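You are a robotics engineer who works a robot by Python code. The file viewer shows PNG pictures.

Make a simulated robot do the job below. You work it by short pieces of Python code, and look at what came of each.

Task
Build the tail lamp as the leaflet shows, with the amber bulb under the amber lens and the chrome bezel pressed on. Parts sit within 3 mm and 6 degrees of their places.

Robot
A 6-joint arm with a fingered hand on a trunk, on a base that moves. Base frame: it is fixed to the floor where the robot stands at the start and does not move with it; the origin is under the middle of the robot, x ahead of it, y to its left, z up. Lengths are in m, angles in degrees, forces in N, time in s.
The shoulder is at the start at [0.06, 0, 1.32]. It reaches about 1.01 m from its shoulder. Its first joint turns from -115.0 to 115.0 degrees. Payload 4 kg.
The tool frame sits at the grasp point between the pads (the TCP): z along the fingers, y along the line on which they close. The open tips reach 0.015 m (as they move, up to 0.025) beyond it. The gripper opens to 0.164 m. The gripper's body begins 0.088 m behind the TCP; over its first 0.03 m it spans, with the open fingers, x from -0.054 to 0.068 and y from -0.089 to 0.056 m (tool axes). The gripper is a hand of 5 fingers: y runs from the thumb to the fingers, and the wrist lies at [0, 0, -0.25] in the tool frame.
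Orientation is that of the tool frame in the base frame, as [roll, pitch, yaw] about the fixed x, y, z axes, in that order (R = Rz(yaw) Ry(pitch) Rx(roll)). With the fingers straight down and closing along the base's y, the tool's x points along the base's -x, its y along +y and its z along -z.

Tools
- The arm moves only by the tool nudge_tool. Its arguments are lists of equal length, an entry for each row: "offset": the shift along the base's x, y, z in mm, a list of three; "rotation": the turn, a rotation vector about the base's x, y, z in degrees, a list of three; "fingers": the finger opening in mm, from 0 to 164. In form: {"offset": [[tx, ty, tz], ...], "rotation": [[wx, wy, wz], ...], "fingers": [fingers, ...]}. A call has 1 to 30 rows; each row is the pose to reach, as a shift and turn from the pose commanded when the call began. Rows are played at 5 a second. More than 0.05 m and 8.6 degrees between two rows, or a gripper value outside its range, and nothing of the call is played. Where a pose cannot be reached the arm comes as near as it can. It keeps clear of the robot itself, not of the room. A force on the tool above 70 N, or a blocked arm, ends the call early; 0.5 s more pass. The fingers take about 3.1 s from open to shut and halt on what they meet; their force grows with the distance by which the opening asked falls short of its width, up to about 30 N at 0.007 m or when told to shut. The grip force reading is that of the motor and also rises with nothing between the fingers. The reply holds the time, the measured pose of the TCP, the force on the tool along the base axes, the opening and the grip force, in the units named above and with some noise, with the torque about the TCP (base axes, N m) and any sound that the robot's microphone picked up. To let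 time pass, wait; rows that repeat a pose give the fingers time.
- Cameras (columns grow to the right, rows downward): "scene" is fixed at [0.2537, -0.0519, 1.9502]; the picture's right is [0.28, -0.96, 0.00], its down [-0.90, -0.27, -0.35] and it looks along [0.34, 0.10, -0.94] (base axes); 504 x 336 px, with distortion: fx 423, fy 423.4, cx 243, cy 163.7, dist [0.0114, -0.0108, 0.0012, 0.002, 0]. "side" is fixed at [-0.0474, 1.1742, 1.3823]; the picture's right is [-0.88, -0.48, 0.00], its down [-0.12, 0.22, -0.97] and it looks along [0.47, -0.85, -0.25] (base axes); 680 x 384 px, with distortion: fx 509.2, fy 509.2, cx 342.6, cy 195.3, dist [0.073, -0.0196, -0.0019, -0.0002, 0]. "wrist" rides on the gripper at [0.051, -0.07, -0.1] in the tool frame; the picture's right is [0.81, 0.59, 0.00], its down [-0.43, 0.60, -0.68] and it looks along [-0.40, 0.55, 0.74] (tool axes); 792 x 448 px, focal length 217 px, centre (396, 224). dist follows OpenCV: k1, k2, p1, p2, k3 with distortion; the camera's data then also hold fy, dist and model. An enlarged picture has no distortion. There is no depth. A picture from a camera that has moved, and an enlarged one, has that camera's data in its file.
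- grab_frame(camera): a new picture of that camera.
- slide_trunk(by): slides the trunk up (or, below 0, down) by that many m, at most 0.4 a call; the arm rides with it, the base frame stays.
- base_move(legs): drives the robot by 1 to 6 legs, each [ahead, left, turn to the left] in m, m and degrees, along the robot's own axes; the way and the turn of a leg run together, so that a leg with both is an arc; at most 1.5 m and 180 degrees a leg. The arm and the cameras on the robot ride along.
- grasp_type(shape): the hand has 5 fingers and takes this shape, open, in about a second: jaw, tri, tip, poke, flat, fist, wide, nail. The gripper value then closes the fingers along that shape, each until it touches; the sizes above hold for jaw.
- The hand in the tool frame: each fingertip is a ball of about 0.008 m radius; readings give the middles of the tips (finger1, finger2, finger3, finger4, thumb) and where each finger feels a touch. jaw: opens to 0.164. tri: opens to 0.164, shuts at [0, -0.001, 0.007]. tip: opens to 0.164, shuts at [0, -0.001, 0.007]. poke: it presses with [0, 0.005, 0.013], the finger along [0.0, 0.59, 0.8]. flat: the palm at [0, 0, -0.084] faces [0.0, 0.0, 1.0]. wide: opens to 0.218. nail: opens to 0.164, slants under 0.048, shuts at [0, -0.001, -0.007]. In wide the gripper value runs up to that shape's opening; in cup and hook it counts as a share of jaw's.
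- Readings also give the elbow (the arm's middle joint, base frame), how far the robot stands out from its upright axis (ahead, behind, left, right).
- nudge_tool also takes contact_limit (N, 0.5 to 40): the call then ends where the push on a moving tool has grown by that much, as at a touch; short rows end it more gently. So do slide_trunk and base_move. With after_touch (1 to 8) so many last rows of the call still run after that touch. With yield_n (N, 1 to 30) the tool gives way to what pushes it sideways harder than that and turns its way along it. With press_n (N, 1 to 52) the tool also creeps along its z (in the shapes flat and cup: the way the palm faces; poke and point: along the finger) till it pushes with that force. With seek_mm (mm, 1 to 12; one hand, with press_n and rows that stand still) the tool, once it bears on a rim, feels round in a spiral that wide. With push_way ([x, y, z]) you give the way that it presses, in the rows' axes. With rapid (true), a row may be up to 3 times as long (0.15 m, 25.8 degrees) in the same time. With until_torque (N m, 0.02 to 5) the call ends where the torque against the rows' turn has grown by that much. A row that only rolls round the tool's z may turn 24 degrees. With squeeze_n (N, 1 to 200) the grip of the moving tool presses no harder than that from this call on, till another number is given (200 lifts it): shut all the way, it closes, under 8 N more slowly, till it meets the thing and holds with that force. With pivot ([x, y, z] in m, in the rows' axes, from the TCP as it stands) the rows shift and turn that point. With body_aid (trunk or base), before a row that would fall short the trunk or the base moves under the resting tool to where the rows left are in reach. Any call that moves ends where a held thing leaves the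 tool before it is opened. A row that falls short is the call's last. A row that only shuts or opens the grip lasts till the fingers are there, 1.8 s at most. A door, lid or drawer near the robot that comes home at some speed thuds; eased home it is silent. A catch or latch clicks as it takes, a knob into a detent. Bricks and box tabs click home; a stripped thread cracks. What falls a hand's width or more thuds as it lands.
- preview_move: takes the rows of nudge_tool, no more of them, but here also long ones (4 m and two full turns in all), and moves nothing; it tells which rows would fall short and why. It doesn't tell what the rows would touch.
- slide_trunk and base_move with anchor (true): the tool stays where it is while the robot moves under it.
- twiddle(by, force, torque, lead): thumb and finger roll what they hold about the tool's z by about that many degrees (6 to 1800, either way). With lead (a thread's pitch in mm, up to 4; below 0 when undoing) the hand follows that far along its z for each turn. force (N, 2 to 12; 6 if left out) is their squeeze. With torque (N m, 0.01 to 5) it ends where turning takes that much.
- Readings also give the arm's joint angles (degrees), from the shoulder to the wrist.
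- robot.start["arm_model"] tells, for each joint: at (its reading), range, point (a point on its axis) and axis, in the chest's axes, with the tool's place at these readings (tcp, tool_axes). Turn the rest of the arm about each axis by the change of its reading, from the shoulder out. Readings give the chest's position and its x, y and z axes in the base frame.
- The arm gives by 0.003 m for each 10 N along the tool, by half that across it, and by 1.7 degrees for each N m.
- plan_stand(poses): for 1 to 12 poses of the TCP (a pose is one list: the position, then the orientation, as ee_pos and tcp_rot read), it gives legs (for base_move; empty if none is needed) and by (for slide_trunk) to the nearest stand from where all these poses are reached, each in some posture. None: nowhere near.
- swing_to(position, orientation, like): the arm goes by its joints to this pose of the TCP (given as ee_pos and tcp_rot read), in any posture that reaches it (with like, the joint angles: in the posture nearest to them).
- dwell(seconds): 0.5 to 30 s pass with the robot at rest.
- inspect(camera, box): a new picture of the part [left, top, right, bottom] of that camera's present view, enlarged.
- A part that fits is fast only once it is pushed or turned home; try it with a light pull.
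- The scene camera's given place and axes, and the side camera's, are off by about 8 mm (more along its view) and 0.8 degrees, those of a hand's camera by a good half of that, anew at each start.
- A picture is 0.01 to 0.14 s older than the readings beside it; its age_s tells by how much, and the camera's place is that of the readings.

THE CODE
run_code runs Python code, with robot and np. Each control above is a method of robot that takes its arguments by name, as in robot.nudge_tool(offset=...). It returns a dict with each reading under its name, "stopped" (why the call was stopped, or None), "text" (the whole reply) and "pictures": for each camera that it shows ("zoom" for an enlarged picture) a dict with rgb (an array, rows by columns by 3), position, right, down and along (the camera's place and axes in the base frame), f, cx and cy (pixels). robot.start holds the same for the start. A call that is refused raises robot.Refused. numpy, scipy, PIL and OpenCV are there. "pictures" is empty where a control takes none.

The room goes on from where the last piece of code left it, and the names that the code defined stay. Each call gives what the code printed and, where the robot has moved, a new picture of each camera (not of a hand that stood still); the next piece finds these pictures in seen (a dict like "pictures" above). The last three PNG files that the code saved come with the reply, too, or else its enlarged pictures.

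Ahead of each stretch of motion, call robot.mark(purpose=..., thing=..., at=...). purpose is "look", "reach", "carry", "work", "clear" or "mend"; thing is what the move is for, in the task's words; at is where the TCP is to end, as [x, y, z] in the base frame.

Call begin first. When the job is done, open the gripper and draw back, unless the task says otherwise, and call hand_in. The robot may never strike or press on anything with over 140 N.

Request:
begin()

```text
The code runs in /workdir/runs/start0.
t: 0.0
ee_pos: [0.2823, -0.2418, 1.2637]
tcp_rot: [-179.9, -0.1, -180.0]
wrist_force: [-0.6, 0.4, 0.8]
ft_torque: [-0.02, 0.01, 0.0]
width: 0.1641
grasp_force: 0.0
shape: jaw
fingertips: [[0.0856, -0.0274, 0.0071], [0.0528, 0.0724, 0.0074], [-0.0532, 0.073, 0.0076], [-0.0848, -0.0283, 0.0075], [-0.0004, -0.09, 0.0063]]
joint angles: [47.6, -13.7, 0.0, 132.1, 0.0, 61.6, -137.6]
elbow: [0.0308, 0.0334, 1.6722]
trunk travel left (down, up): [-0.848, 0.142]
robot x, y, heading: [0.0019, -0.0014, 0.0]
stands out: [0.378, 0.308, 0.308, 0.341]
chest position: [0.0005, 0.0016, 1.3205]
chest axes: [[1.0, 0.0, -0.0001], [0.0, 1.0, -0.0004], [0.0001, 0.0004, 1.0]]
at 0 s; pictures: scene, wrist, side
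```

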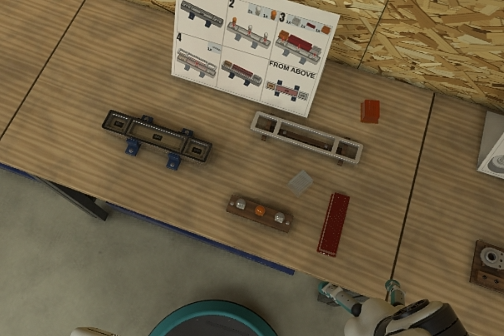

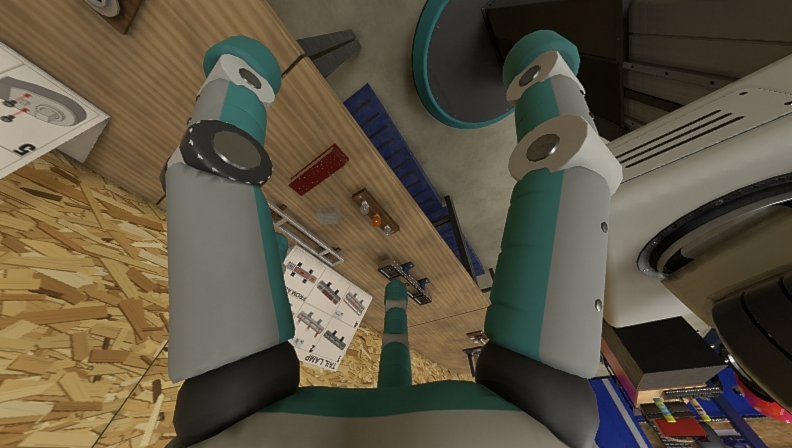

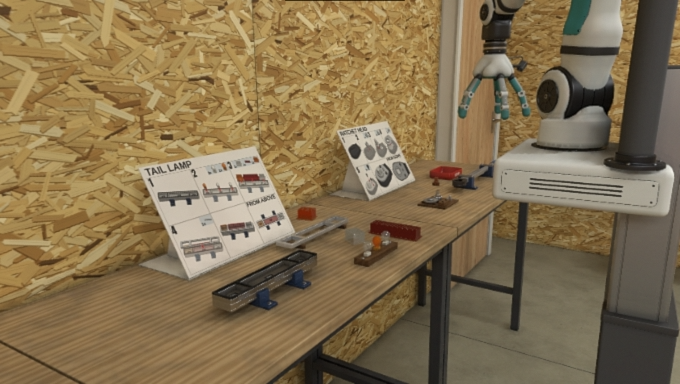

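```python
from PIL import Image
import json
def save(p,name):
    Image.fromarray(np.asarray(p['rgb']).astype(np.uint8)).save(name)
r=robot.inspect(camera='side',box=[135,140,305,285]); print({k:v for k,v in r['pictures']['zoom'].items() if k!='rgb'}, r['pictures']['zoom']['rgb'].shape); save(r['pictures']['zoom'],'a.png')
r=robot.inspect(camera='scene',box=[165,0,345,120]); save(r['pictures']['zoom'],'b.png')
print(robot.start.keys()); print(robot.start['arm_model'])
for c,p in robot.start['pictures'].items(): print(c,{k:v for k,v in p.items() if k!='rgb'})
```

```text
{'position': array([-0.0474,  1.1742,  1.3823]), 'right': array([-0.8759, -0.4825,  0.    ]), 'down': array([-0.1196,  0.2172, -0.9688]), 'along': array([ 0.4674, -0.8485, -0.248 ]), 'f': 1354.3, 'cx': 662.7, 'cy': 146.6, 'age_s': 0.085} (385, 680, 3)
dict_keys(['stopped', 'text', 't', 'ee_pos', 'tcp_rot', 'wrist_force', 'ft_torque', 'width', 'grasp_force', 'shape', 'fingertips', 'joint angles', 'elbow', 'trunk travel left (down, up)', 'robot x, y, heading', 'stands out', 'chest position', 'chest axes', 'pictures', 'arm_model'])
{'at': [47.58, -13.66, 0.0, 132.09, -0.01, 61.56, -137.59], 'range': [[-112.0, 112.0], [-18.0, 155.0], [0.0, 0.0], [2.0, 147.0], [-164.0, 164.0], [-81.0, 81.0], [-172.0, 172.0]], 'point': [[0.0599, -0.0004, -0.0997], [0.0598, -0.0005, 0.0003], [0.043, 0.0179, 0.1032], [0.0291, 0.033, 0.3523], [0.1184, -0.0647, 0.325], [0.2814, -0.2431, 0.194], [0.2814, -0.2431, 0.124]], 'axis': [[0.0001, 0.0004, -1.0], [0.7383, 0.6745, 0.0003], [0.0, 0.0, 0.0], [0.7383, 0.6745, 0.0003], [0.5932, -0.649, -0.4763], [0.7382, 0.6745, 0.0002], [0.0001, 0.0003, -1.0]], 'slides': [False, False, False, False, False, False, False], 'tcp': [0.2815, -0.243, -0.056], 'tool_axes': [[-1.0, -0.0001, -0.0001], [-0.0001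, 1.0, 0.0003], [0.0001, 0.0003, -1.0]]}
scene {'position': array([ 0.2537, -0.0519,  1.9502]), 'right': array([ 0.2838, -0.9589,  0.    ]), 'down': array([-0.8978, -0.2657, -0.3512]), 'along': array([ 0.3368,  0.0997, -0.9363]), 'f': 423.0, 'cx': 243.0, 'cy': 163.7, 'fy': 423.4, 'dist': array([ 0.0114, -0.0108,  0.0012,  0.002 ,  0.    ]), 'model': 'radial', 'age_s': 0.079}
wrist {'position': array([ 0.2293, -0.3107,  1.3641]), 'right': array([-8.088e-01,  5.880e-01,  3.000e-04]), 'down': array([0.4325, 0.5945, 0.6778]), 'along': array([ 0.3985,  0.5484, -0.7352]), 'f': 217.0, 'cx': 396.0, 'cy': 224.0, 'age_s': 0.052}
side {'position': array([-0.0474,  1.1742,  1.3823]), 'right': array([-0.8759, -0.4825,  0.    ]), 'down': array([-0.1196,  0.2172, -0.9688]), 'along': array([ 0.4674, -0.8485, -0.248 ]), 'f': 509.2, 'cx': 342.6, 'cy': 195.3, 'fy': 509.2, 'dist': array([ 0.073 , -0.0196, -0.0019, -0.0002,  0.    ]), 'model': 'radial', 'age_s': 0.085}
at 0 s; pictures: a.png, b.png
```

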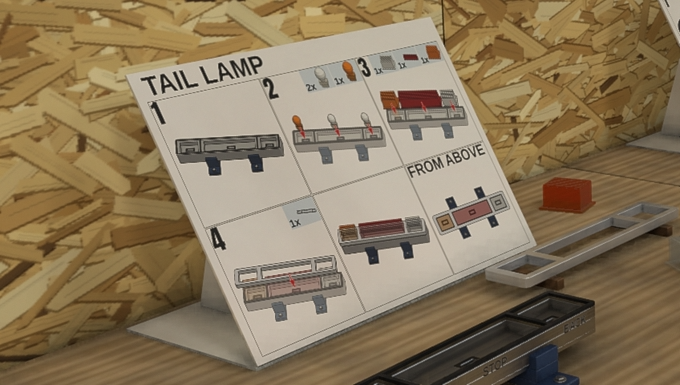

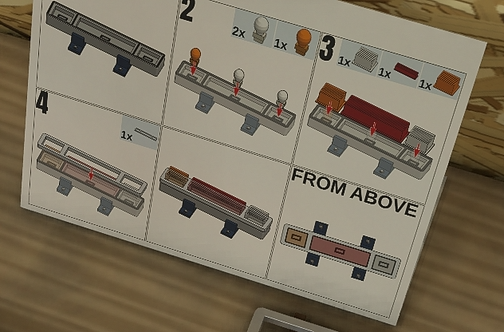

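```python
def zoom(cam,box,name,up=2):
    r=robot.inspect(camera=cam,box=box); p=r['pictures']['zoom']
    im=Image.fromarray(np.asarray(p['rgb']).astype(np.uint8))
    if up!=1: im=im.resize((im.width*up,im.height*up),Image.LANCZOS)
    im.save(name); return p
Z={}
Z['l1']=zoom('scene',[218,0,308,60],'a.png')
Z['l2']=zoom('scene',[258,10,348,70],'b.png')
Z['l3']=zoom('scene',[220,55,310,115],'c.png')
```

```text
at 0 s; pictures: a.png, b.png, c.png
```

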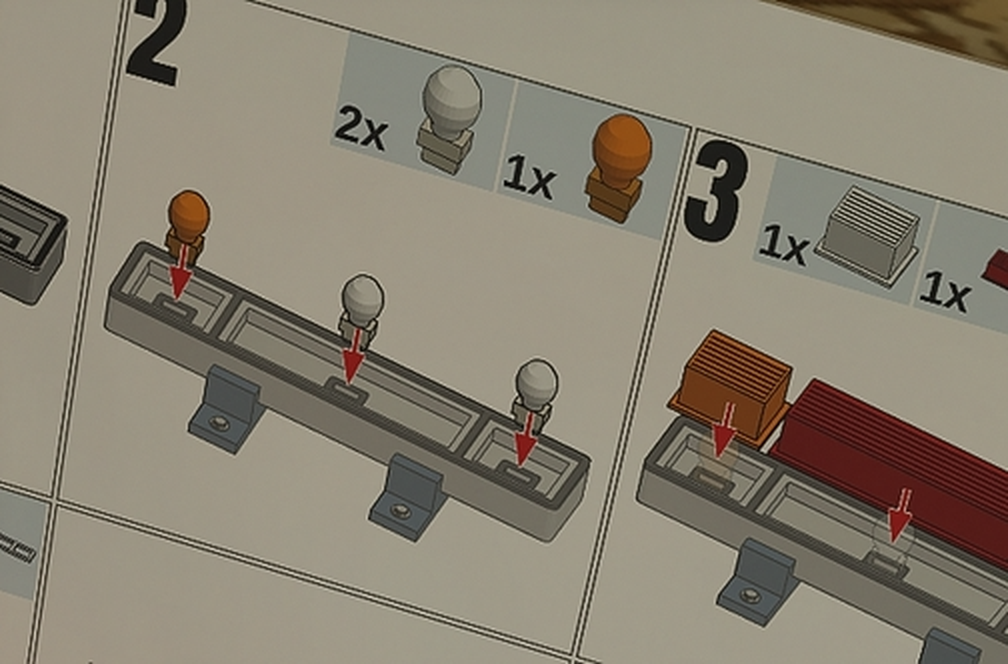

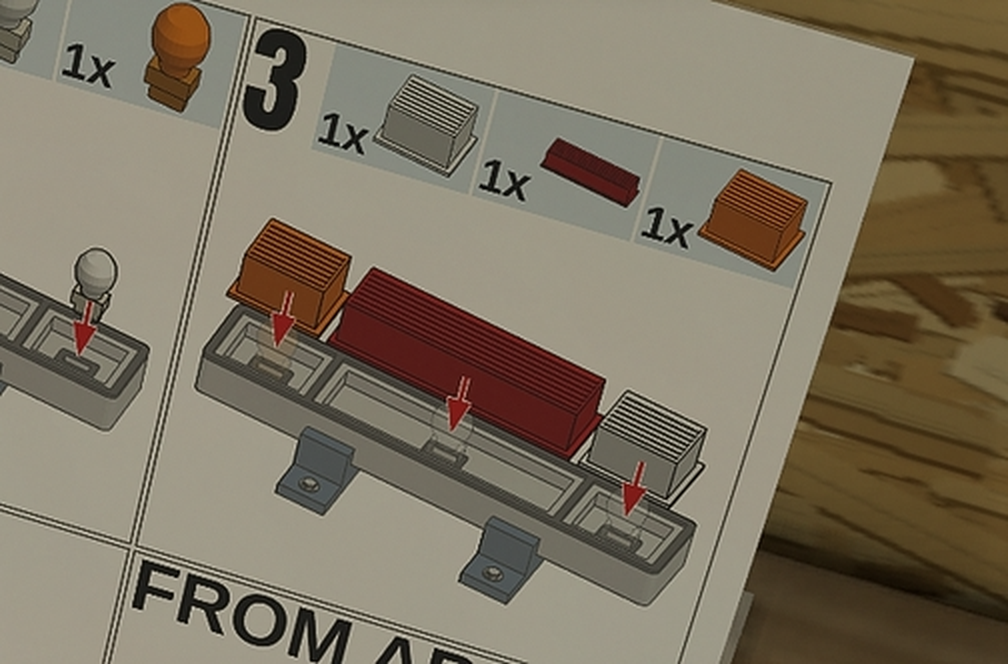

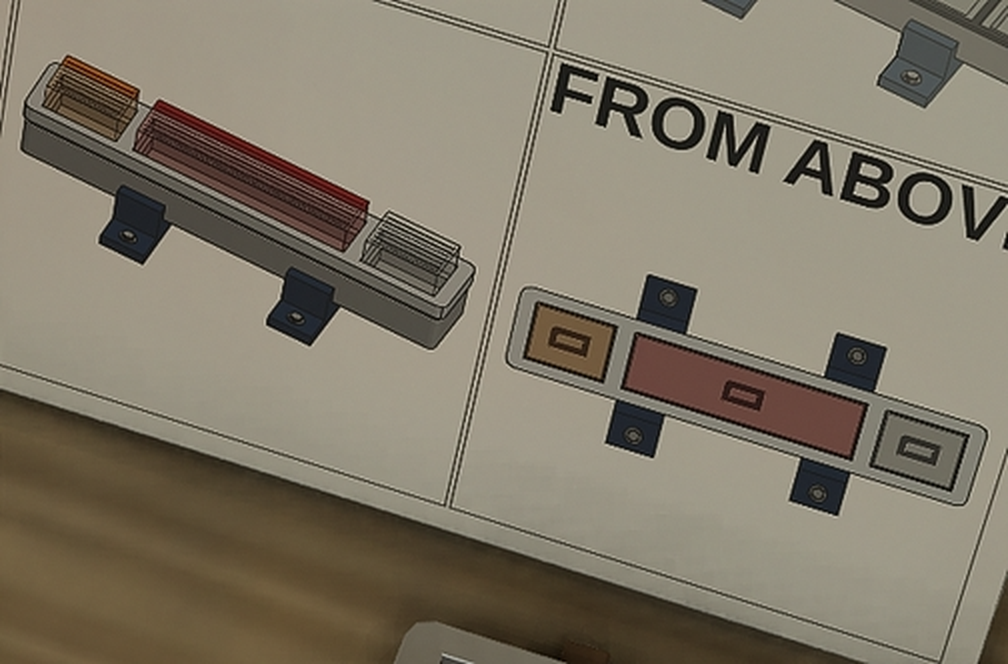

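```python
Z['hs']=zoom('scene',[95,95,221,179],'a.png')
Z['bs']=zoom('scene',[215,165,323,237],'b.png')
Z['zs']=zoom('scene',[243,90,387,186],'c.png')
```

```text
at 0 s; pictures: a.png, b.png, c.png
```

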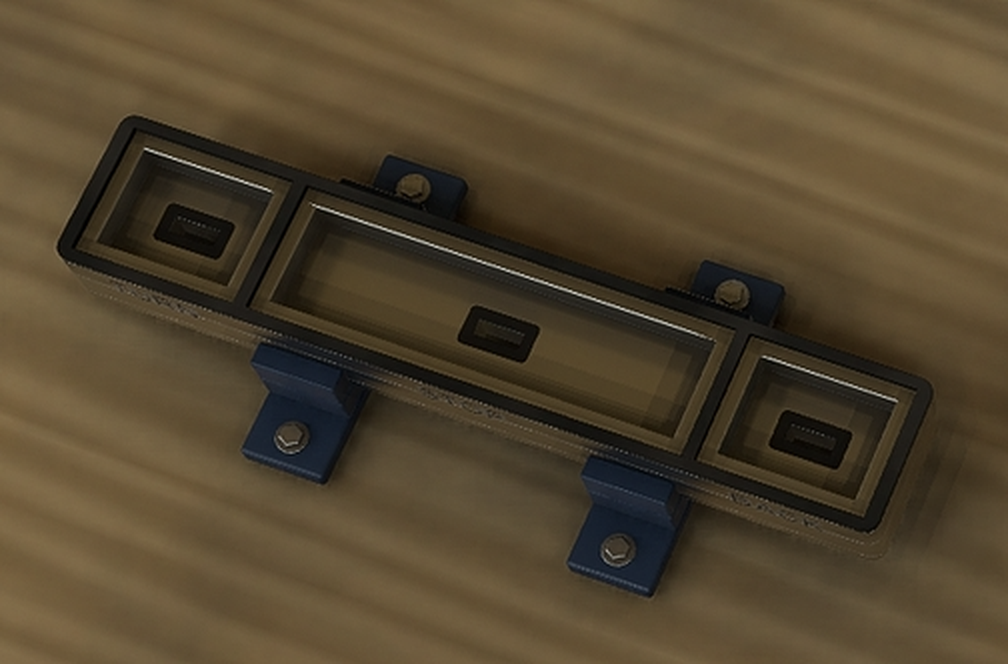

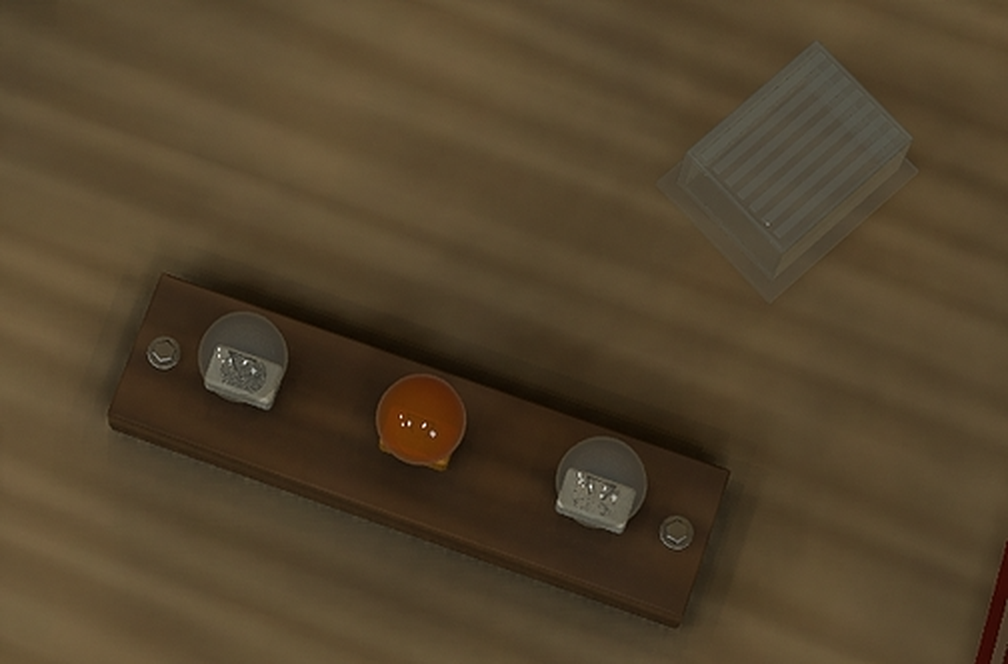

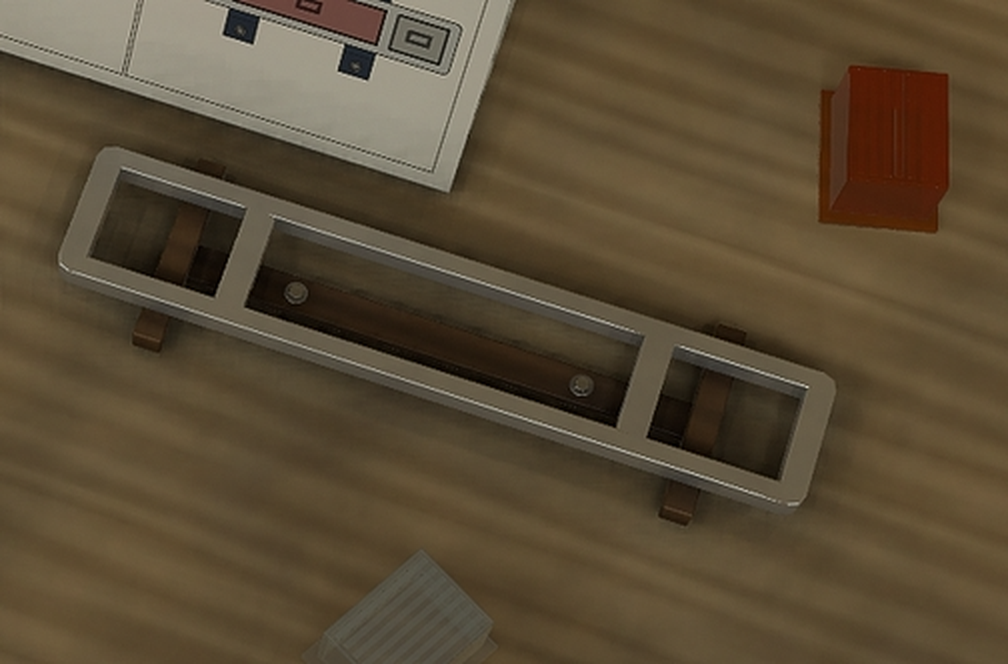

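```python
Z['hd']=zoom('side',[200,243,330,317],'a.png')
Z['bd']=zoom('side',[325,210,438,274],'b.png')
Z['zd']=zoom('side',[262,195,375,259],'c.png')
```

```text
at 0 s; pictures: a.png, b.png, c.png
```

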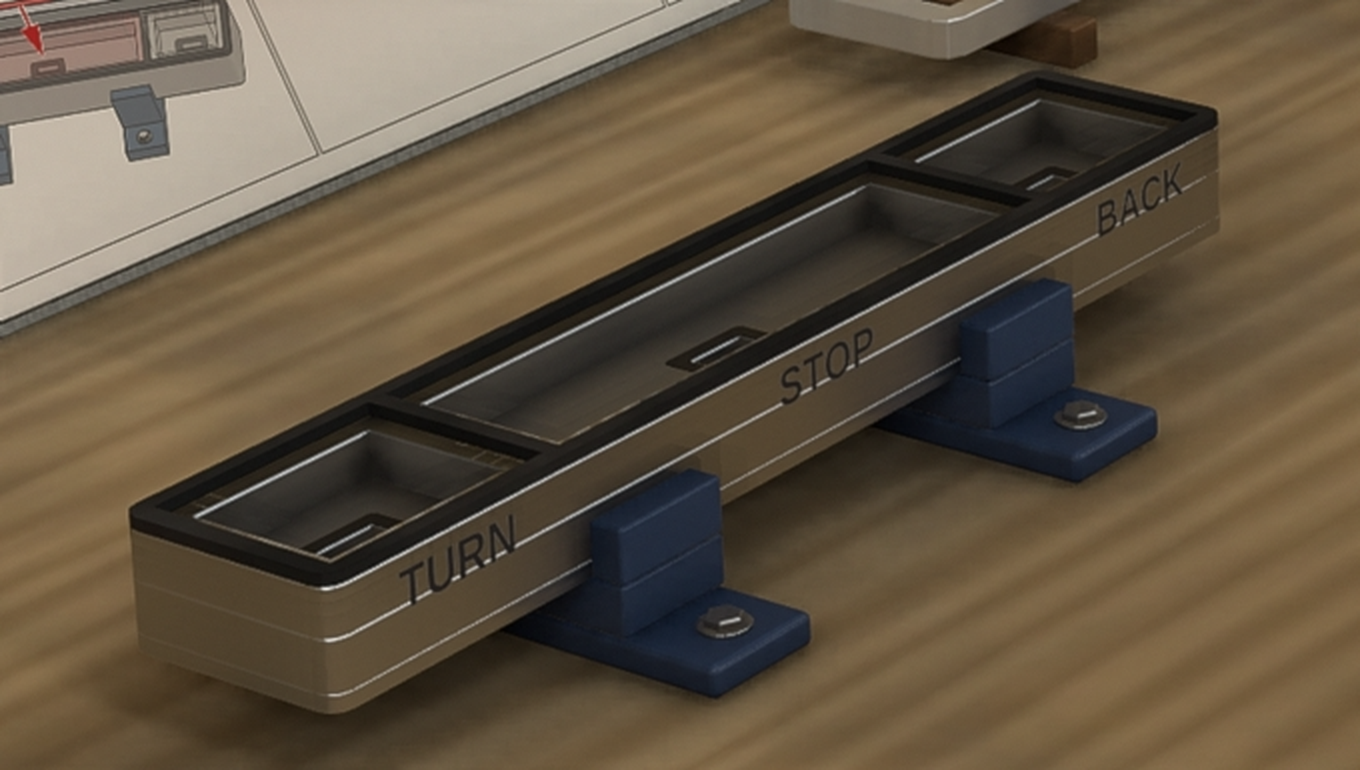

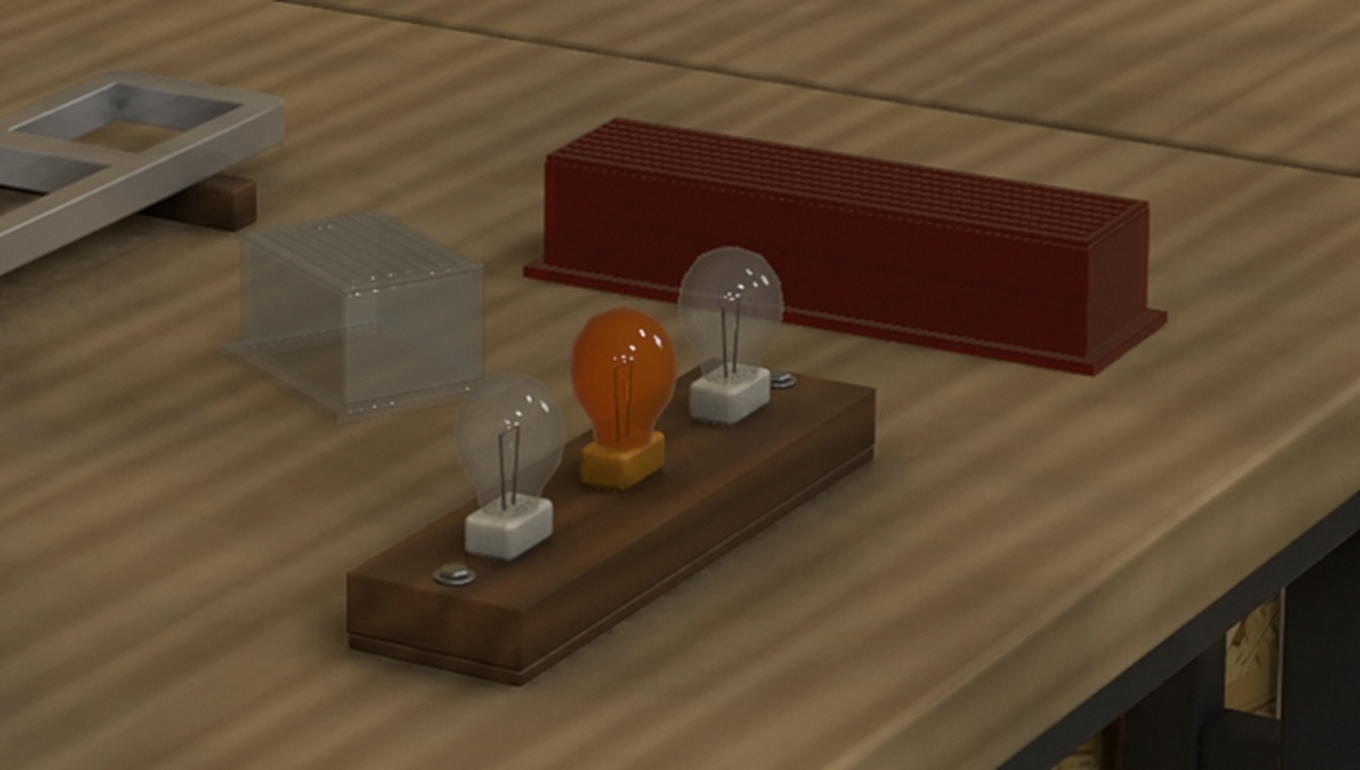

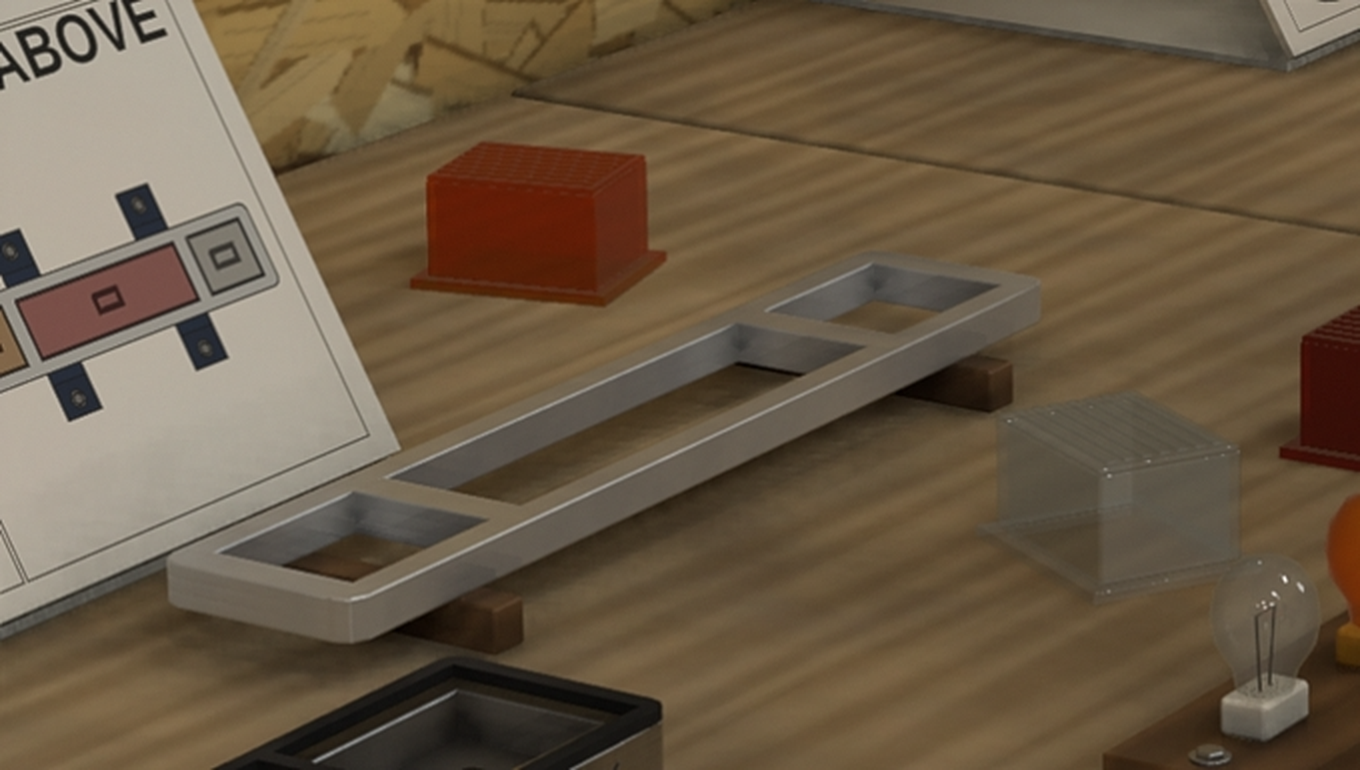

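```python
Z['l4']=zoom('scene',[165,35,249,91],'a.png')
Z['rs']=zoom('scene',[280,185,391,259],'b.png')
Z['ws']=zoom('wrist',[260,130,450,320],'c.png')
for k,p in Z.items(): print(k,p['f'],p['cx'],p['cy'],p['rgb'].shape)
```

```text
l1 2338.7 141.8 904.1 (332, 504, 3)
l2 2338.7 -78.7 848.6 (332, 504, 3)
l3 2338.7 130.6 600.5 (332, 504, 3)
hs 1670.2 587.9 271.3 (332, 504, 3)
bs 1949.8 132.4 -5.8 (332, 504, 3)
zs 1463.2 3.6 254.6 (332, 504, 3)
hd 2652.6 741.7 -247.3 (385, 680, 3)
bd 3065.9 106.3 -88.6 (385, 680, 3)
zd 3062.0 484.6 1.8 (385, 680, 3)
l4 2505.2 465.5 761.8 (332, 504, 3)
rs 1899.4 -162.1 -95.2 (332, 504, 3)
ws 511.6 492.7 221.6 (448, 792, 3)
at 0 s; pictures: a.png, b.png, c.png
```

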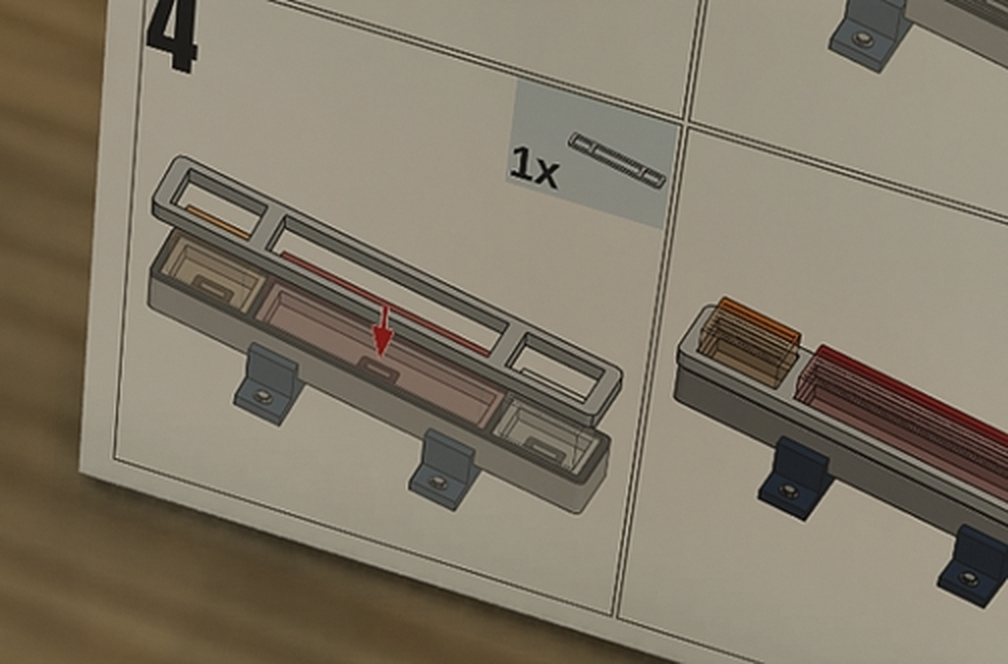

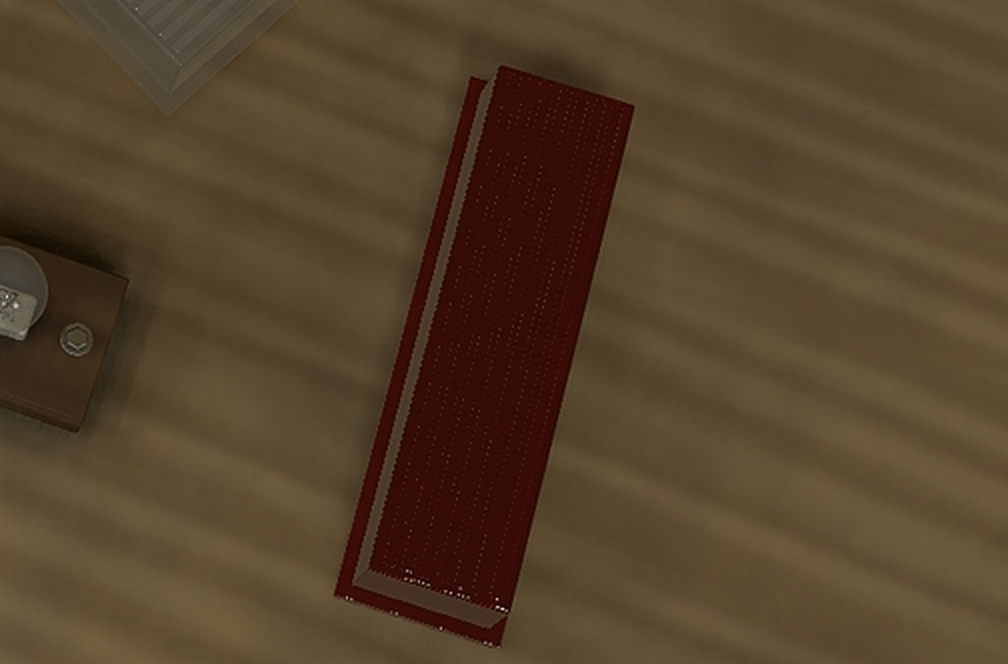

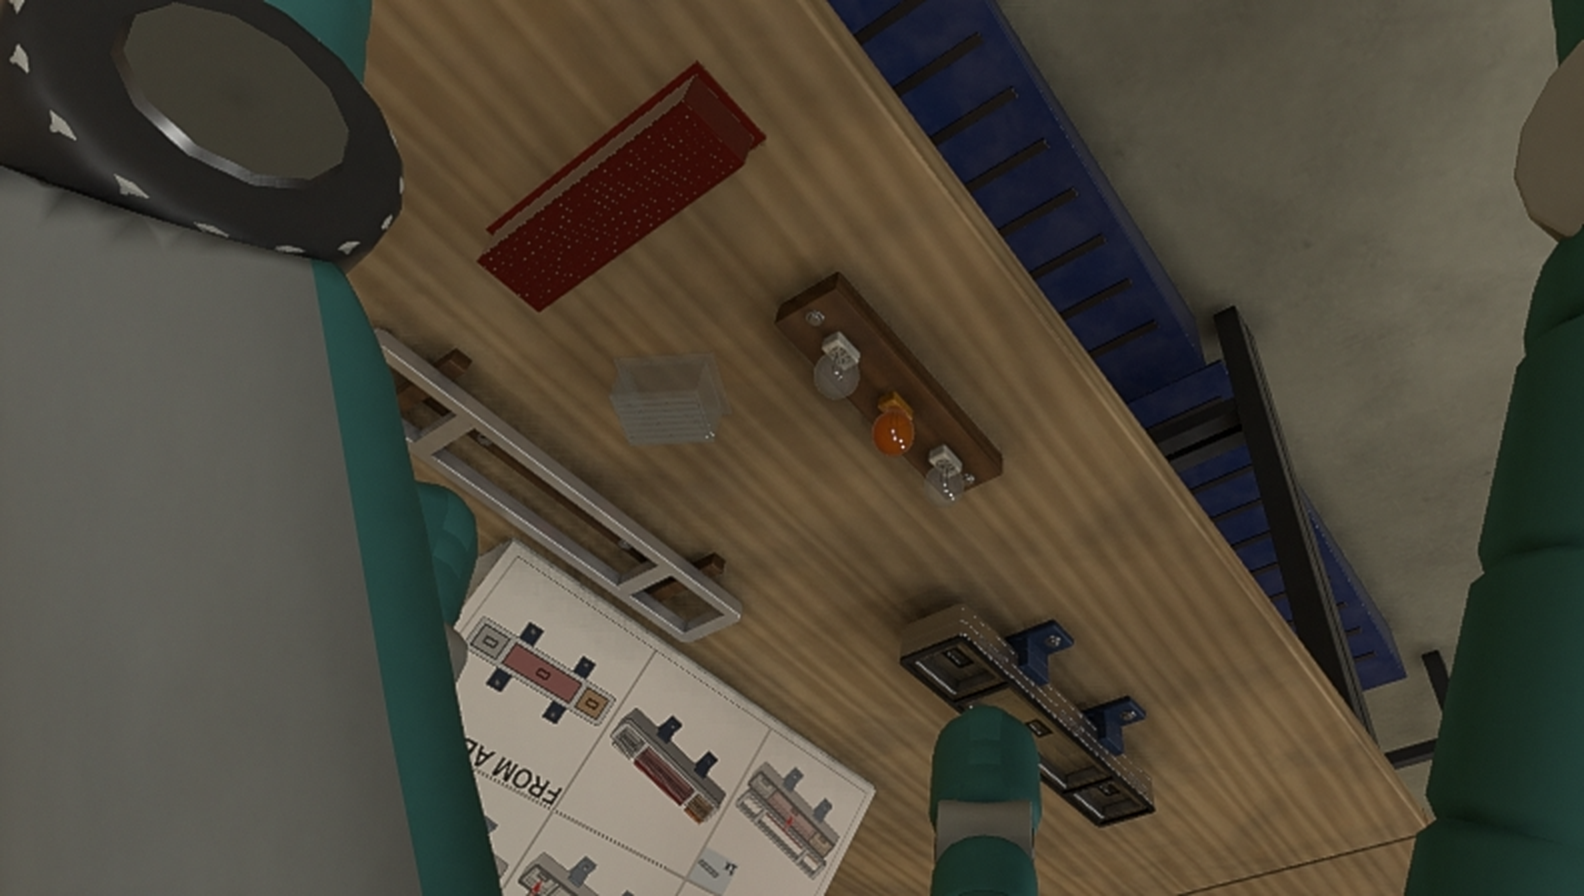

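```python
from scipy.spatial.transform import Rotation as Rot
from scipy.optimize import least_squares
np.set_printoptions(precision=4,suppress=True,linewidth=160)
CAM={'hs':'scene','bs':'scene','zs':'scene','rs':'scene','hd':'side','bd':'side','zd':'side','ws':'wrist'}
UP={k:2 for k in Z}
corr={'scene':np.zeros(6),'side':np.zeros(6),'wrist':np.zeros(6)}
def campose(k,c=None):
    c=corr if c is None else c
    p=Z[k]; R=np.stack([p['right'],p['down'],p['along']],1).astype(float)
    u,_,vt=np.linalg.svd(R); R=u@vt
    d=c[CAM[k]]
    return np.array(p['position'])+R@d[:3], R@Rot.from_rotvec(d[3:]).as_matrix()
def proj(k,X,c=None):
    o,R=campose(k,c); p=Z[k]; q=(np.atleast_2d(X)-o)@R
    uv=np.stack([p['f']*q[:,0]/q[:,2]+p['cx'],p['f']*q[:,1]/q[:,2]+p['cy']],1)*UP[k]
    return uv if np.ndim(X)>1 else uv[0]
def ray(k,uv,c=None):
    o,R=campose(k,c); p=Z[k]
    d=R@np.array([(uv[0]/UP[k]-p['cx'])/p['f'],(uv[1]/UP[k]-p['cy'])/p['f'],1]); return o,d/np.linalg.norm(d)
def onz(k,uv,z):
    o,d=ray(k,uv); return o+d*(z-o[2])/d[2]
def tri(obs,c=None):
    A=np.zeros((3,3));b=np.zeros(3)
    for k,uv in obs.items():
        o,d=ray(k,uv,c); M=np.eye(3)-np.outer(d,d); A+=M;b+=M@o
    return np.linalg.solve(A,b)
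OBS={
'boltL':{'hs':(291,436),'hd':(725,615),'ws':(1131,714)},
'boltR':{'hs':(618,549),'hd':(1080,410),'ws':(1055,640)},
'rackL':{'bs':(163,352),'bd':(454,570),'ws':(969,479)},
'rackR':{'bs':(676,532),'bd':(781,377),'ws':(815,318)},
'bL':{'bs':(243,356),'bd':(511,428),'ws':(945,483)},
'bA':{'bs':(421,419),'bd':(624,361),'ws':(893,433)},
'bR':{'bs':(601,481),'bd':(731,300),'ws':(836,376)},
'redFL':{'rs':(500,66),'bd':(546,157),'ws':(539,312)},
'redFR':{'rs':(635,105),'bd':(617,119),'ws':(477,262)},
'redNL':{'rs':(369,570),'bd':(1088,243),'ws':(744,161)},
'redNR':{'rs':(509,612),'bd':(1148,203),'ws':(683,101)},
'redfNL':{'rs':(334,595),'bd':(1094,364),'ws':(766,137)},
'redfNR':{'rs':(499,647),'bd':(1167,313),'ws':(698,63)},
'ambFL':{'zs':(850,66),'zd':(427,178)},
'ambFR':{'zs':(948,74),'zd':(484,142)},
'ambNL':{'zs':(848,179),'zd':(595,191)},
'ambNR':{'zs':(948,188),'zd':(646,155)},
'clF':{'bs':(816,42),'bd':(241,236),'ws':(630,443)},
'clL':{'bs':(689,152),'bd':(346,291),'ws':(718,440)},
'clN':{'bs':(782,246),'bd':(483,266),'ws':(702,395)},
'clR':{'bs':(912,139),'bd':(373,211),'ws':(612,398)},
'sockM':{'hs':(499,334),'hd':(718,349),'ws':(1037,728)},
'bzFL':{'zs':(121,167),'zd':(217,553)},
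'bzNL':{'zs':(90,257),'zd':(357,581)},
'bzFR':{'zs':(809,387),'zd':(873,263)},
'bzNR':{'zs':(780,480),'zd':(998,285)},
}
for n,o in OBS.items():
    X=tri(o); print(n,X,[np.round(proj(k,X)-uv,0).tolist() for k,uv in o.items()])
```

```text
boltL [0.5788 0.3662 0.8866] [[-14.0, 21.0], [-6.0, -3.0], [-9.0, 2.0]]
boltR [0.5724 0.2434 0.8863] [[-10.0, 20.0], [-10.0, -4.0], [-7.0, 2.0]]
rackL [0.5133 0.0565 0.8963] [[-7.0, 26.0], [-20.0, -6.0], [-5.0, 2.0]]
rackR [ 0.505  -0.0947  0.8956] [[-1.0, 27.0], [-28.0, -7.0], [-1.0, 0.0]]
bL [0.5123 0.032  0.921 ] [[-4.0, 27.0], [-21.0, -4.0], [-4.0, 2.0]]
bA [ 0.5096 -0.0193  0.9216] [[-3.0, 24.0], [-23.0, -6.0], [-3.0, 1.0]]
bR [ 0.5071 -0.0707  0.9215] [[-1.0, 25.0], [-25.0, -7.0], [-1.0, 0.0]]
redFL [ 0.6141 -0.1912  0.9079] [[3.0, 22.0], [-26.0, -10.0], [1.0, -1.0]]
redFR [ 0.6132 -0.2304  0.9082] [[3.0, 24.0], [-29.0, -11.0], [2.0, -2.0]]
redNL [ 0.4633 -0.1879  0.9074] [[5.0, 27.0], [-24.0, -2.0], [-0.0, 3.0]]
redNR [ 0.4631 -0.2266  0.9075] [[4.0, 27.0], [-28.0, -5.0], [1.0, 1.0]]
redfNL [ 0.4594 -0.1834  0.8783] [[3.0, 27.0], [-26.0, -4.0], [-0.0, 2.0]]
redfNR [ 0.4585 -0.2304  0.878 ] [[3.0, 27.0], [-28.0, -5.0], [0.0, 1.0]]
ambFL [ 0.9016 -0.2154  0.9057] [[2.0, 18.0], [-23.0, -11.0]]
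ambFR [ 0.9082 -0.254   0.9062] [[2.0, 20.0], [-25.0, -12.0]]
ambNL [ 0.8507 -0.2239  0.9066] [[2.0, 18.0], [-24.0, -11.0]]
ambNR [ 0.8579 -0.2627  0.9066] [[2.0, 19.0], [-23.0, -11.0]]
clF [ 0.6515 -0.0973  0.9072] [[1.0, 21.0], [-23.0, -9.0], [-1.0, -0.0]]
clL [ 0.6074 -0.0694  0.9083] [[-6.0, 26.0], [-24.0, -9.0], [-4.0, -0.0]]
clN [ 0.5873 -0.1008  0.9093] [[-7.0, 28.0], [-27.0, -11.0], [-4.0, -1.0]]
clR [ 0.6307 -0.1289  0.9083] [[-3.0, 20.0], [-22.0, -10.0], [-1.0, -2.0]]
sockM [0.6284 0.3019 0.9122] [[-10.0, 15.0], [-8.0, -6.0], [-5.0, 0.0]]
bzFL [0.7797 0.0552 0.8973] [[2.0, 16.0], [-24.0, -12.0]]
bzNL [0.7383 0.0565 0.8975] [[2.0, 15.0], [-23.0, -10.0]]
bzFR [ 0.7628 -0.2278  0.8968] [[2.0, 18.0], [-24.0, -10.0]]
bzNR [ 0.7215 -0.2243  0.8973] [[2.0, 18.0], [-24.0, -9.0]]
at 0 s; pictures: none, as the robot has not moved
```

```python
from PIL import ImageDraw
def Rt(r): return Rot.from_euler('xyz',r['tcp_rot'],degrees=True).as_matrix()
def tips(r): return np.array(r['ee_pos'])+np.array(r['fingertips'])@Rt(r).T
RD={}
def zm(k,cam,box,name=None,up=2):
    r=robot.inspect(camera=cam,box=box); p=r['pictures']['zoom']; Z[k]=p; CAM[k]=cam; UP[k]=up; RD[k]=r
    if name: show(k,name)
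    return r
def show(k,name,pts=None,lines=None,col=(0,255,0),gain=1.0):
    p=Z[k]; a=np.asarray(p['rgb']).astype(float)
    if gain!=1: a=255*(a/255)**(1/gain)
    im=Image.fromarray(a.astype(np.uint8)); up=UP[k]
    if up!=1: im=im.resize((im.width*up,im.height*up),Image.LANCZOS)
    d=ImageDraw.Draw(im)
    if pts is not None:
        for X in pts:
            u,v=proj(k,np.array(X[:3]))
            if len(X)>3:
                o,R=campose(k); rr=X[3]*p['f']*up/((np.array(X[:3])-o)@R[:,2]); d.ellipse([u-rr,v-rr,u+rr,v+rr],outline=col)
            d.line([u-4,v,u+4,v],fill=col); d.line([u,v-4,u,v+4],fill=col)
    if lines is not None:
        for L in lines:
            uv=proj(k,np.array(L)); d.line([tuple(x) for x in uv],fill=col)
    im.save(name)
r=zm('fs','scene',[308,266,413,336]); print(r.keys())
T0=tips(robot.start); print(T0)
show('fs','a.png',[list(t)+[0.008] for t in T0])
zm('fd','side',[430,55,560,128]); show('fd','b.png',[list(t)+[0.008] for t in T0])
Z['w0']=robot.start['pictures']['wrist'];CAM['w0']='wrist';UP['w0']=2
show('w0','c.png',[list(t)+[0.008] for t in T0])
```

```text
dict_keys(['stopped', 'text', '4.75 times; it has an f, cx and cy of its own', 'pictures'])
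[[ 0.1967 -0.2692  1.2568]
 [ 0.2295 -0.1694  1.2563]
 [ 0.3355 -0.1688  1.2559]
 [ 0.3671 -0.2701  1.2561]
 [ 0.2827 -0.3318  1.2576]]
at 0 s; pictures: a.png, b.png, c.png
```

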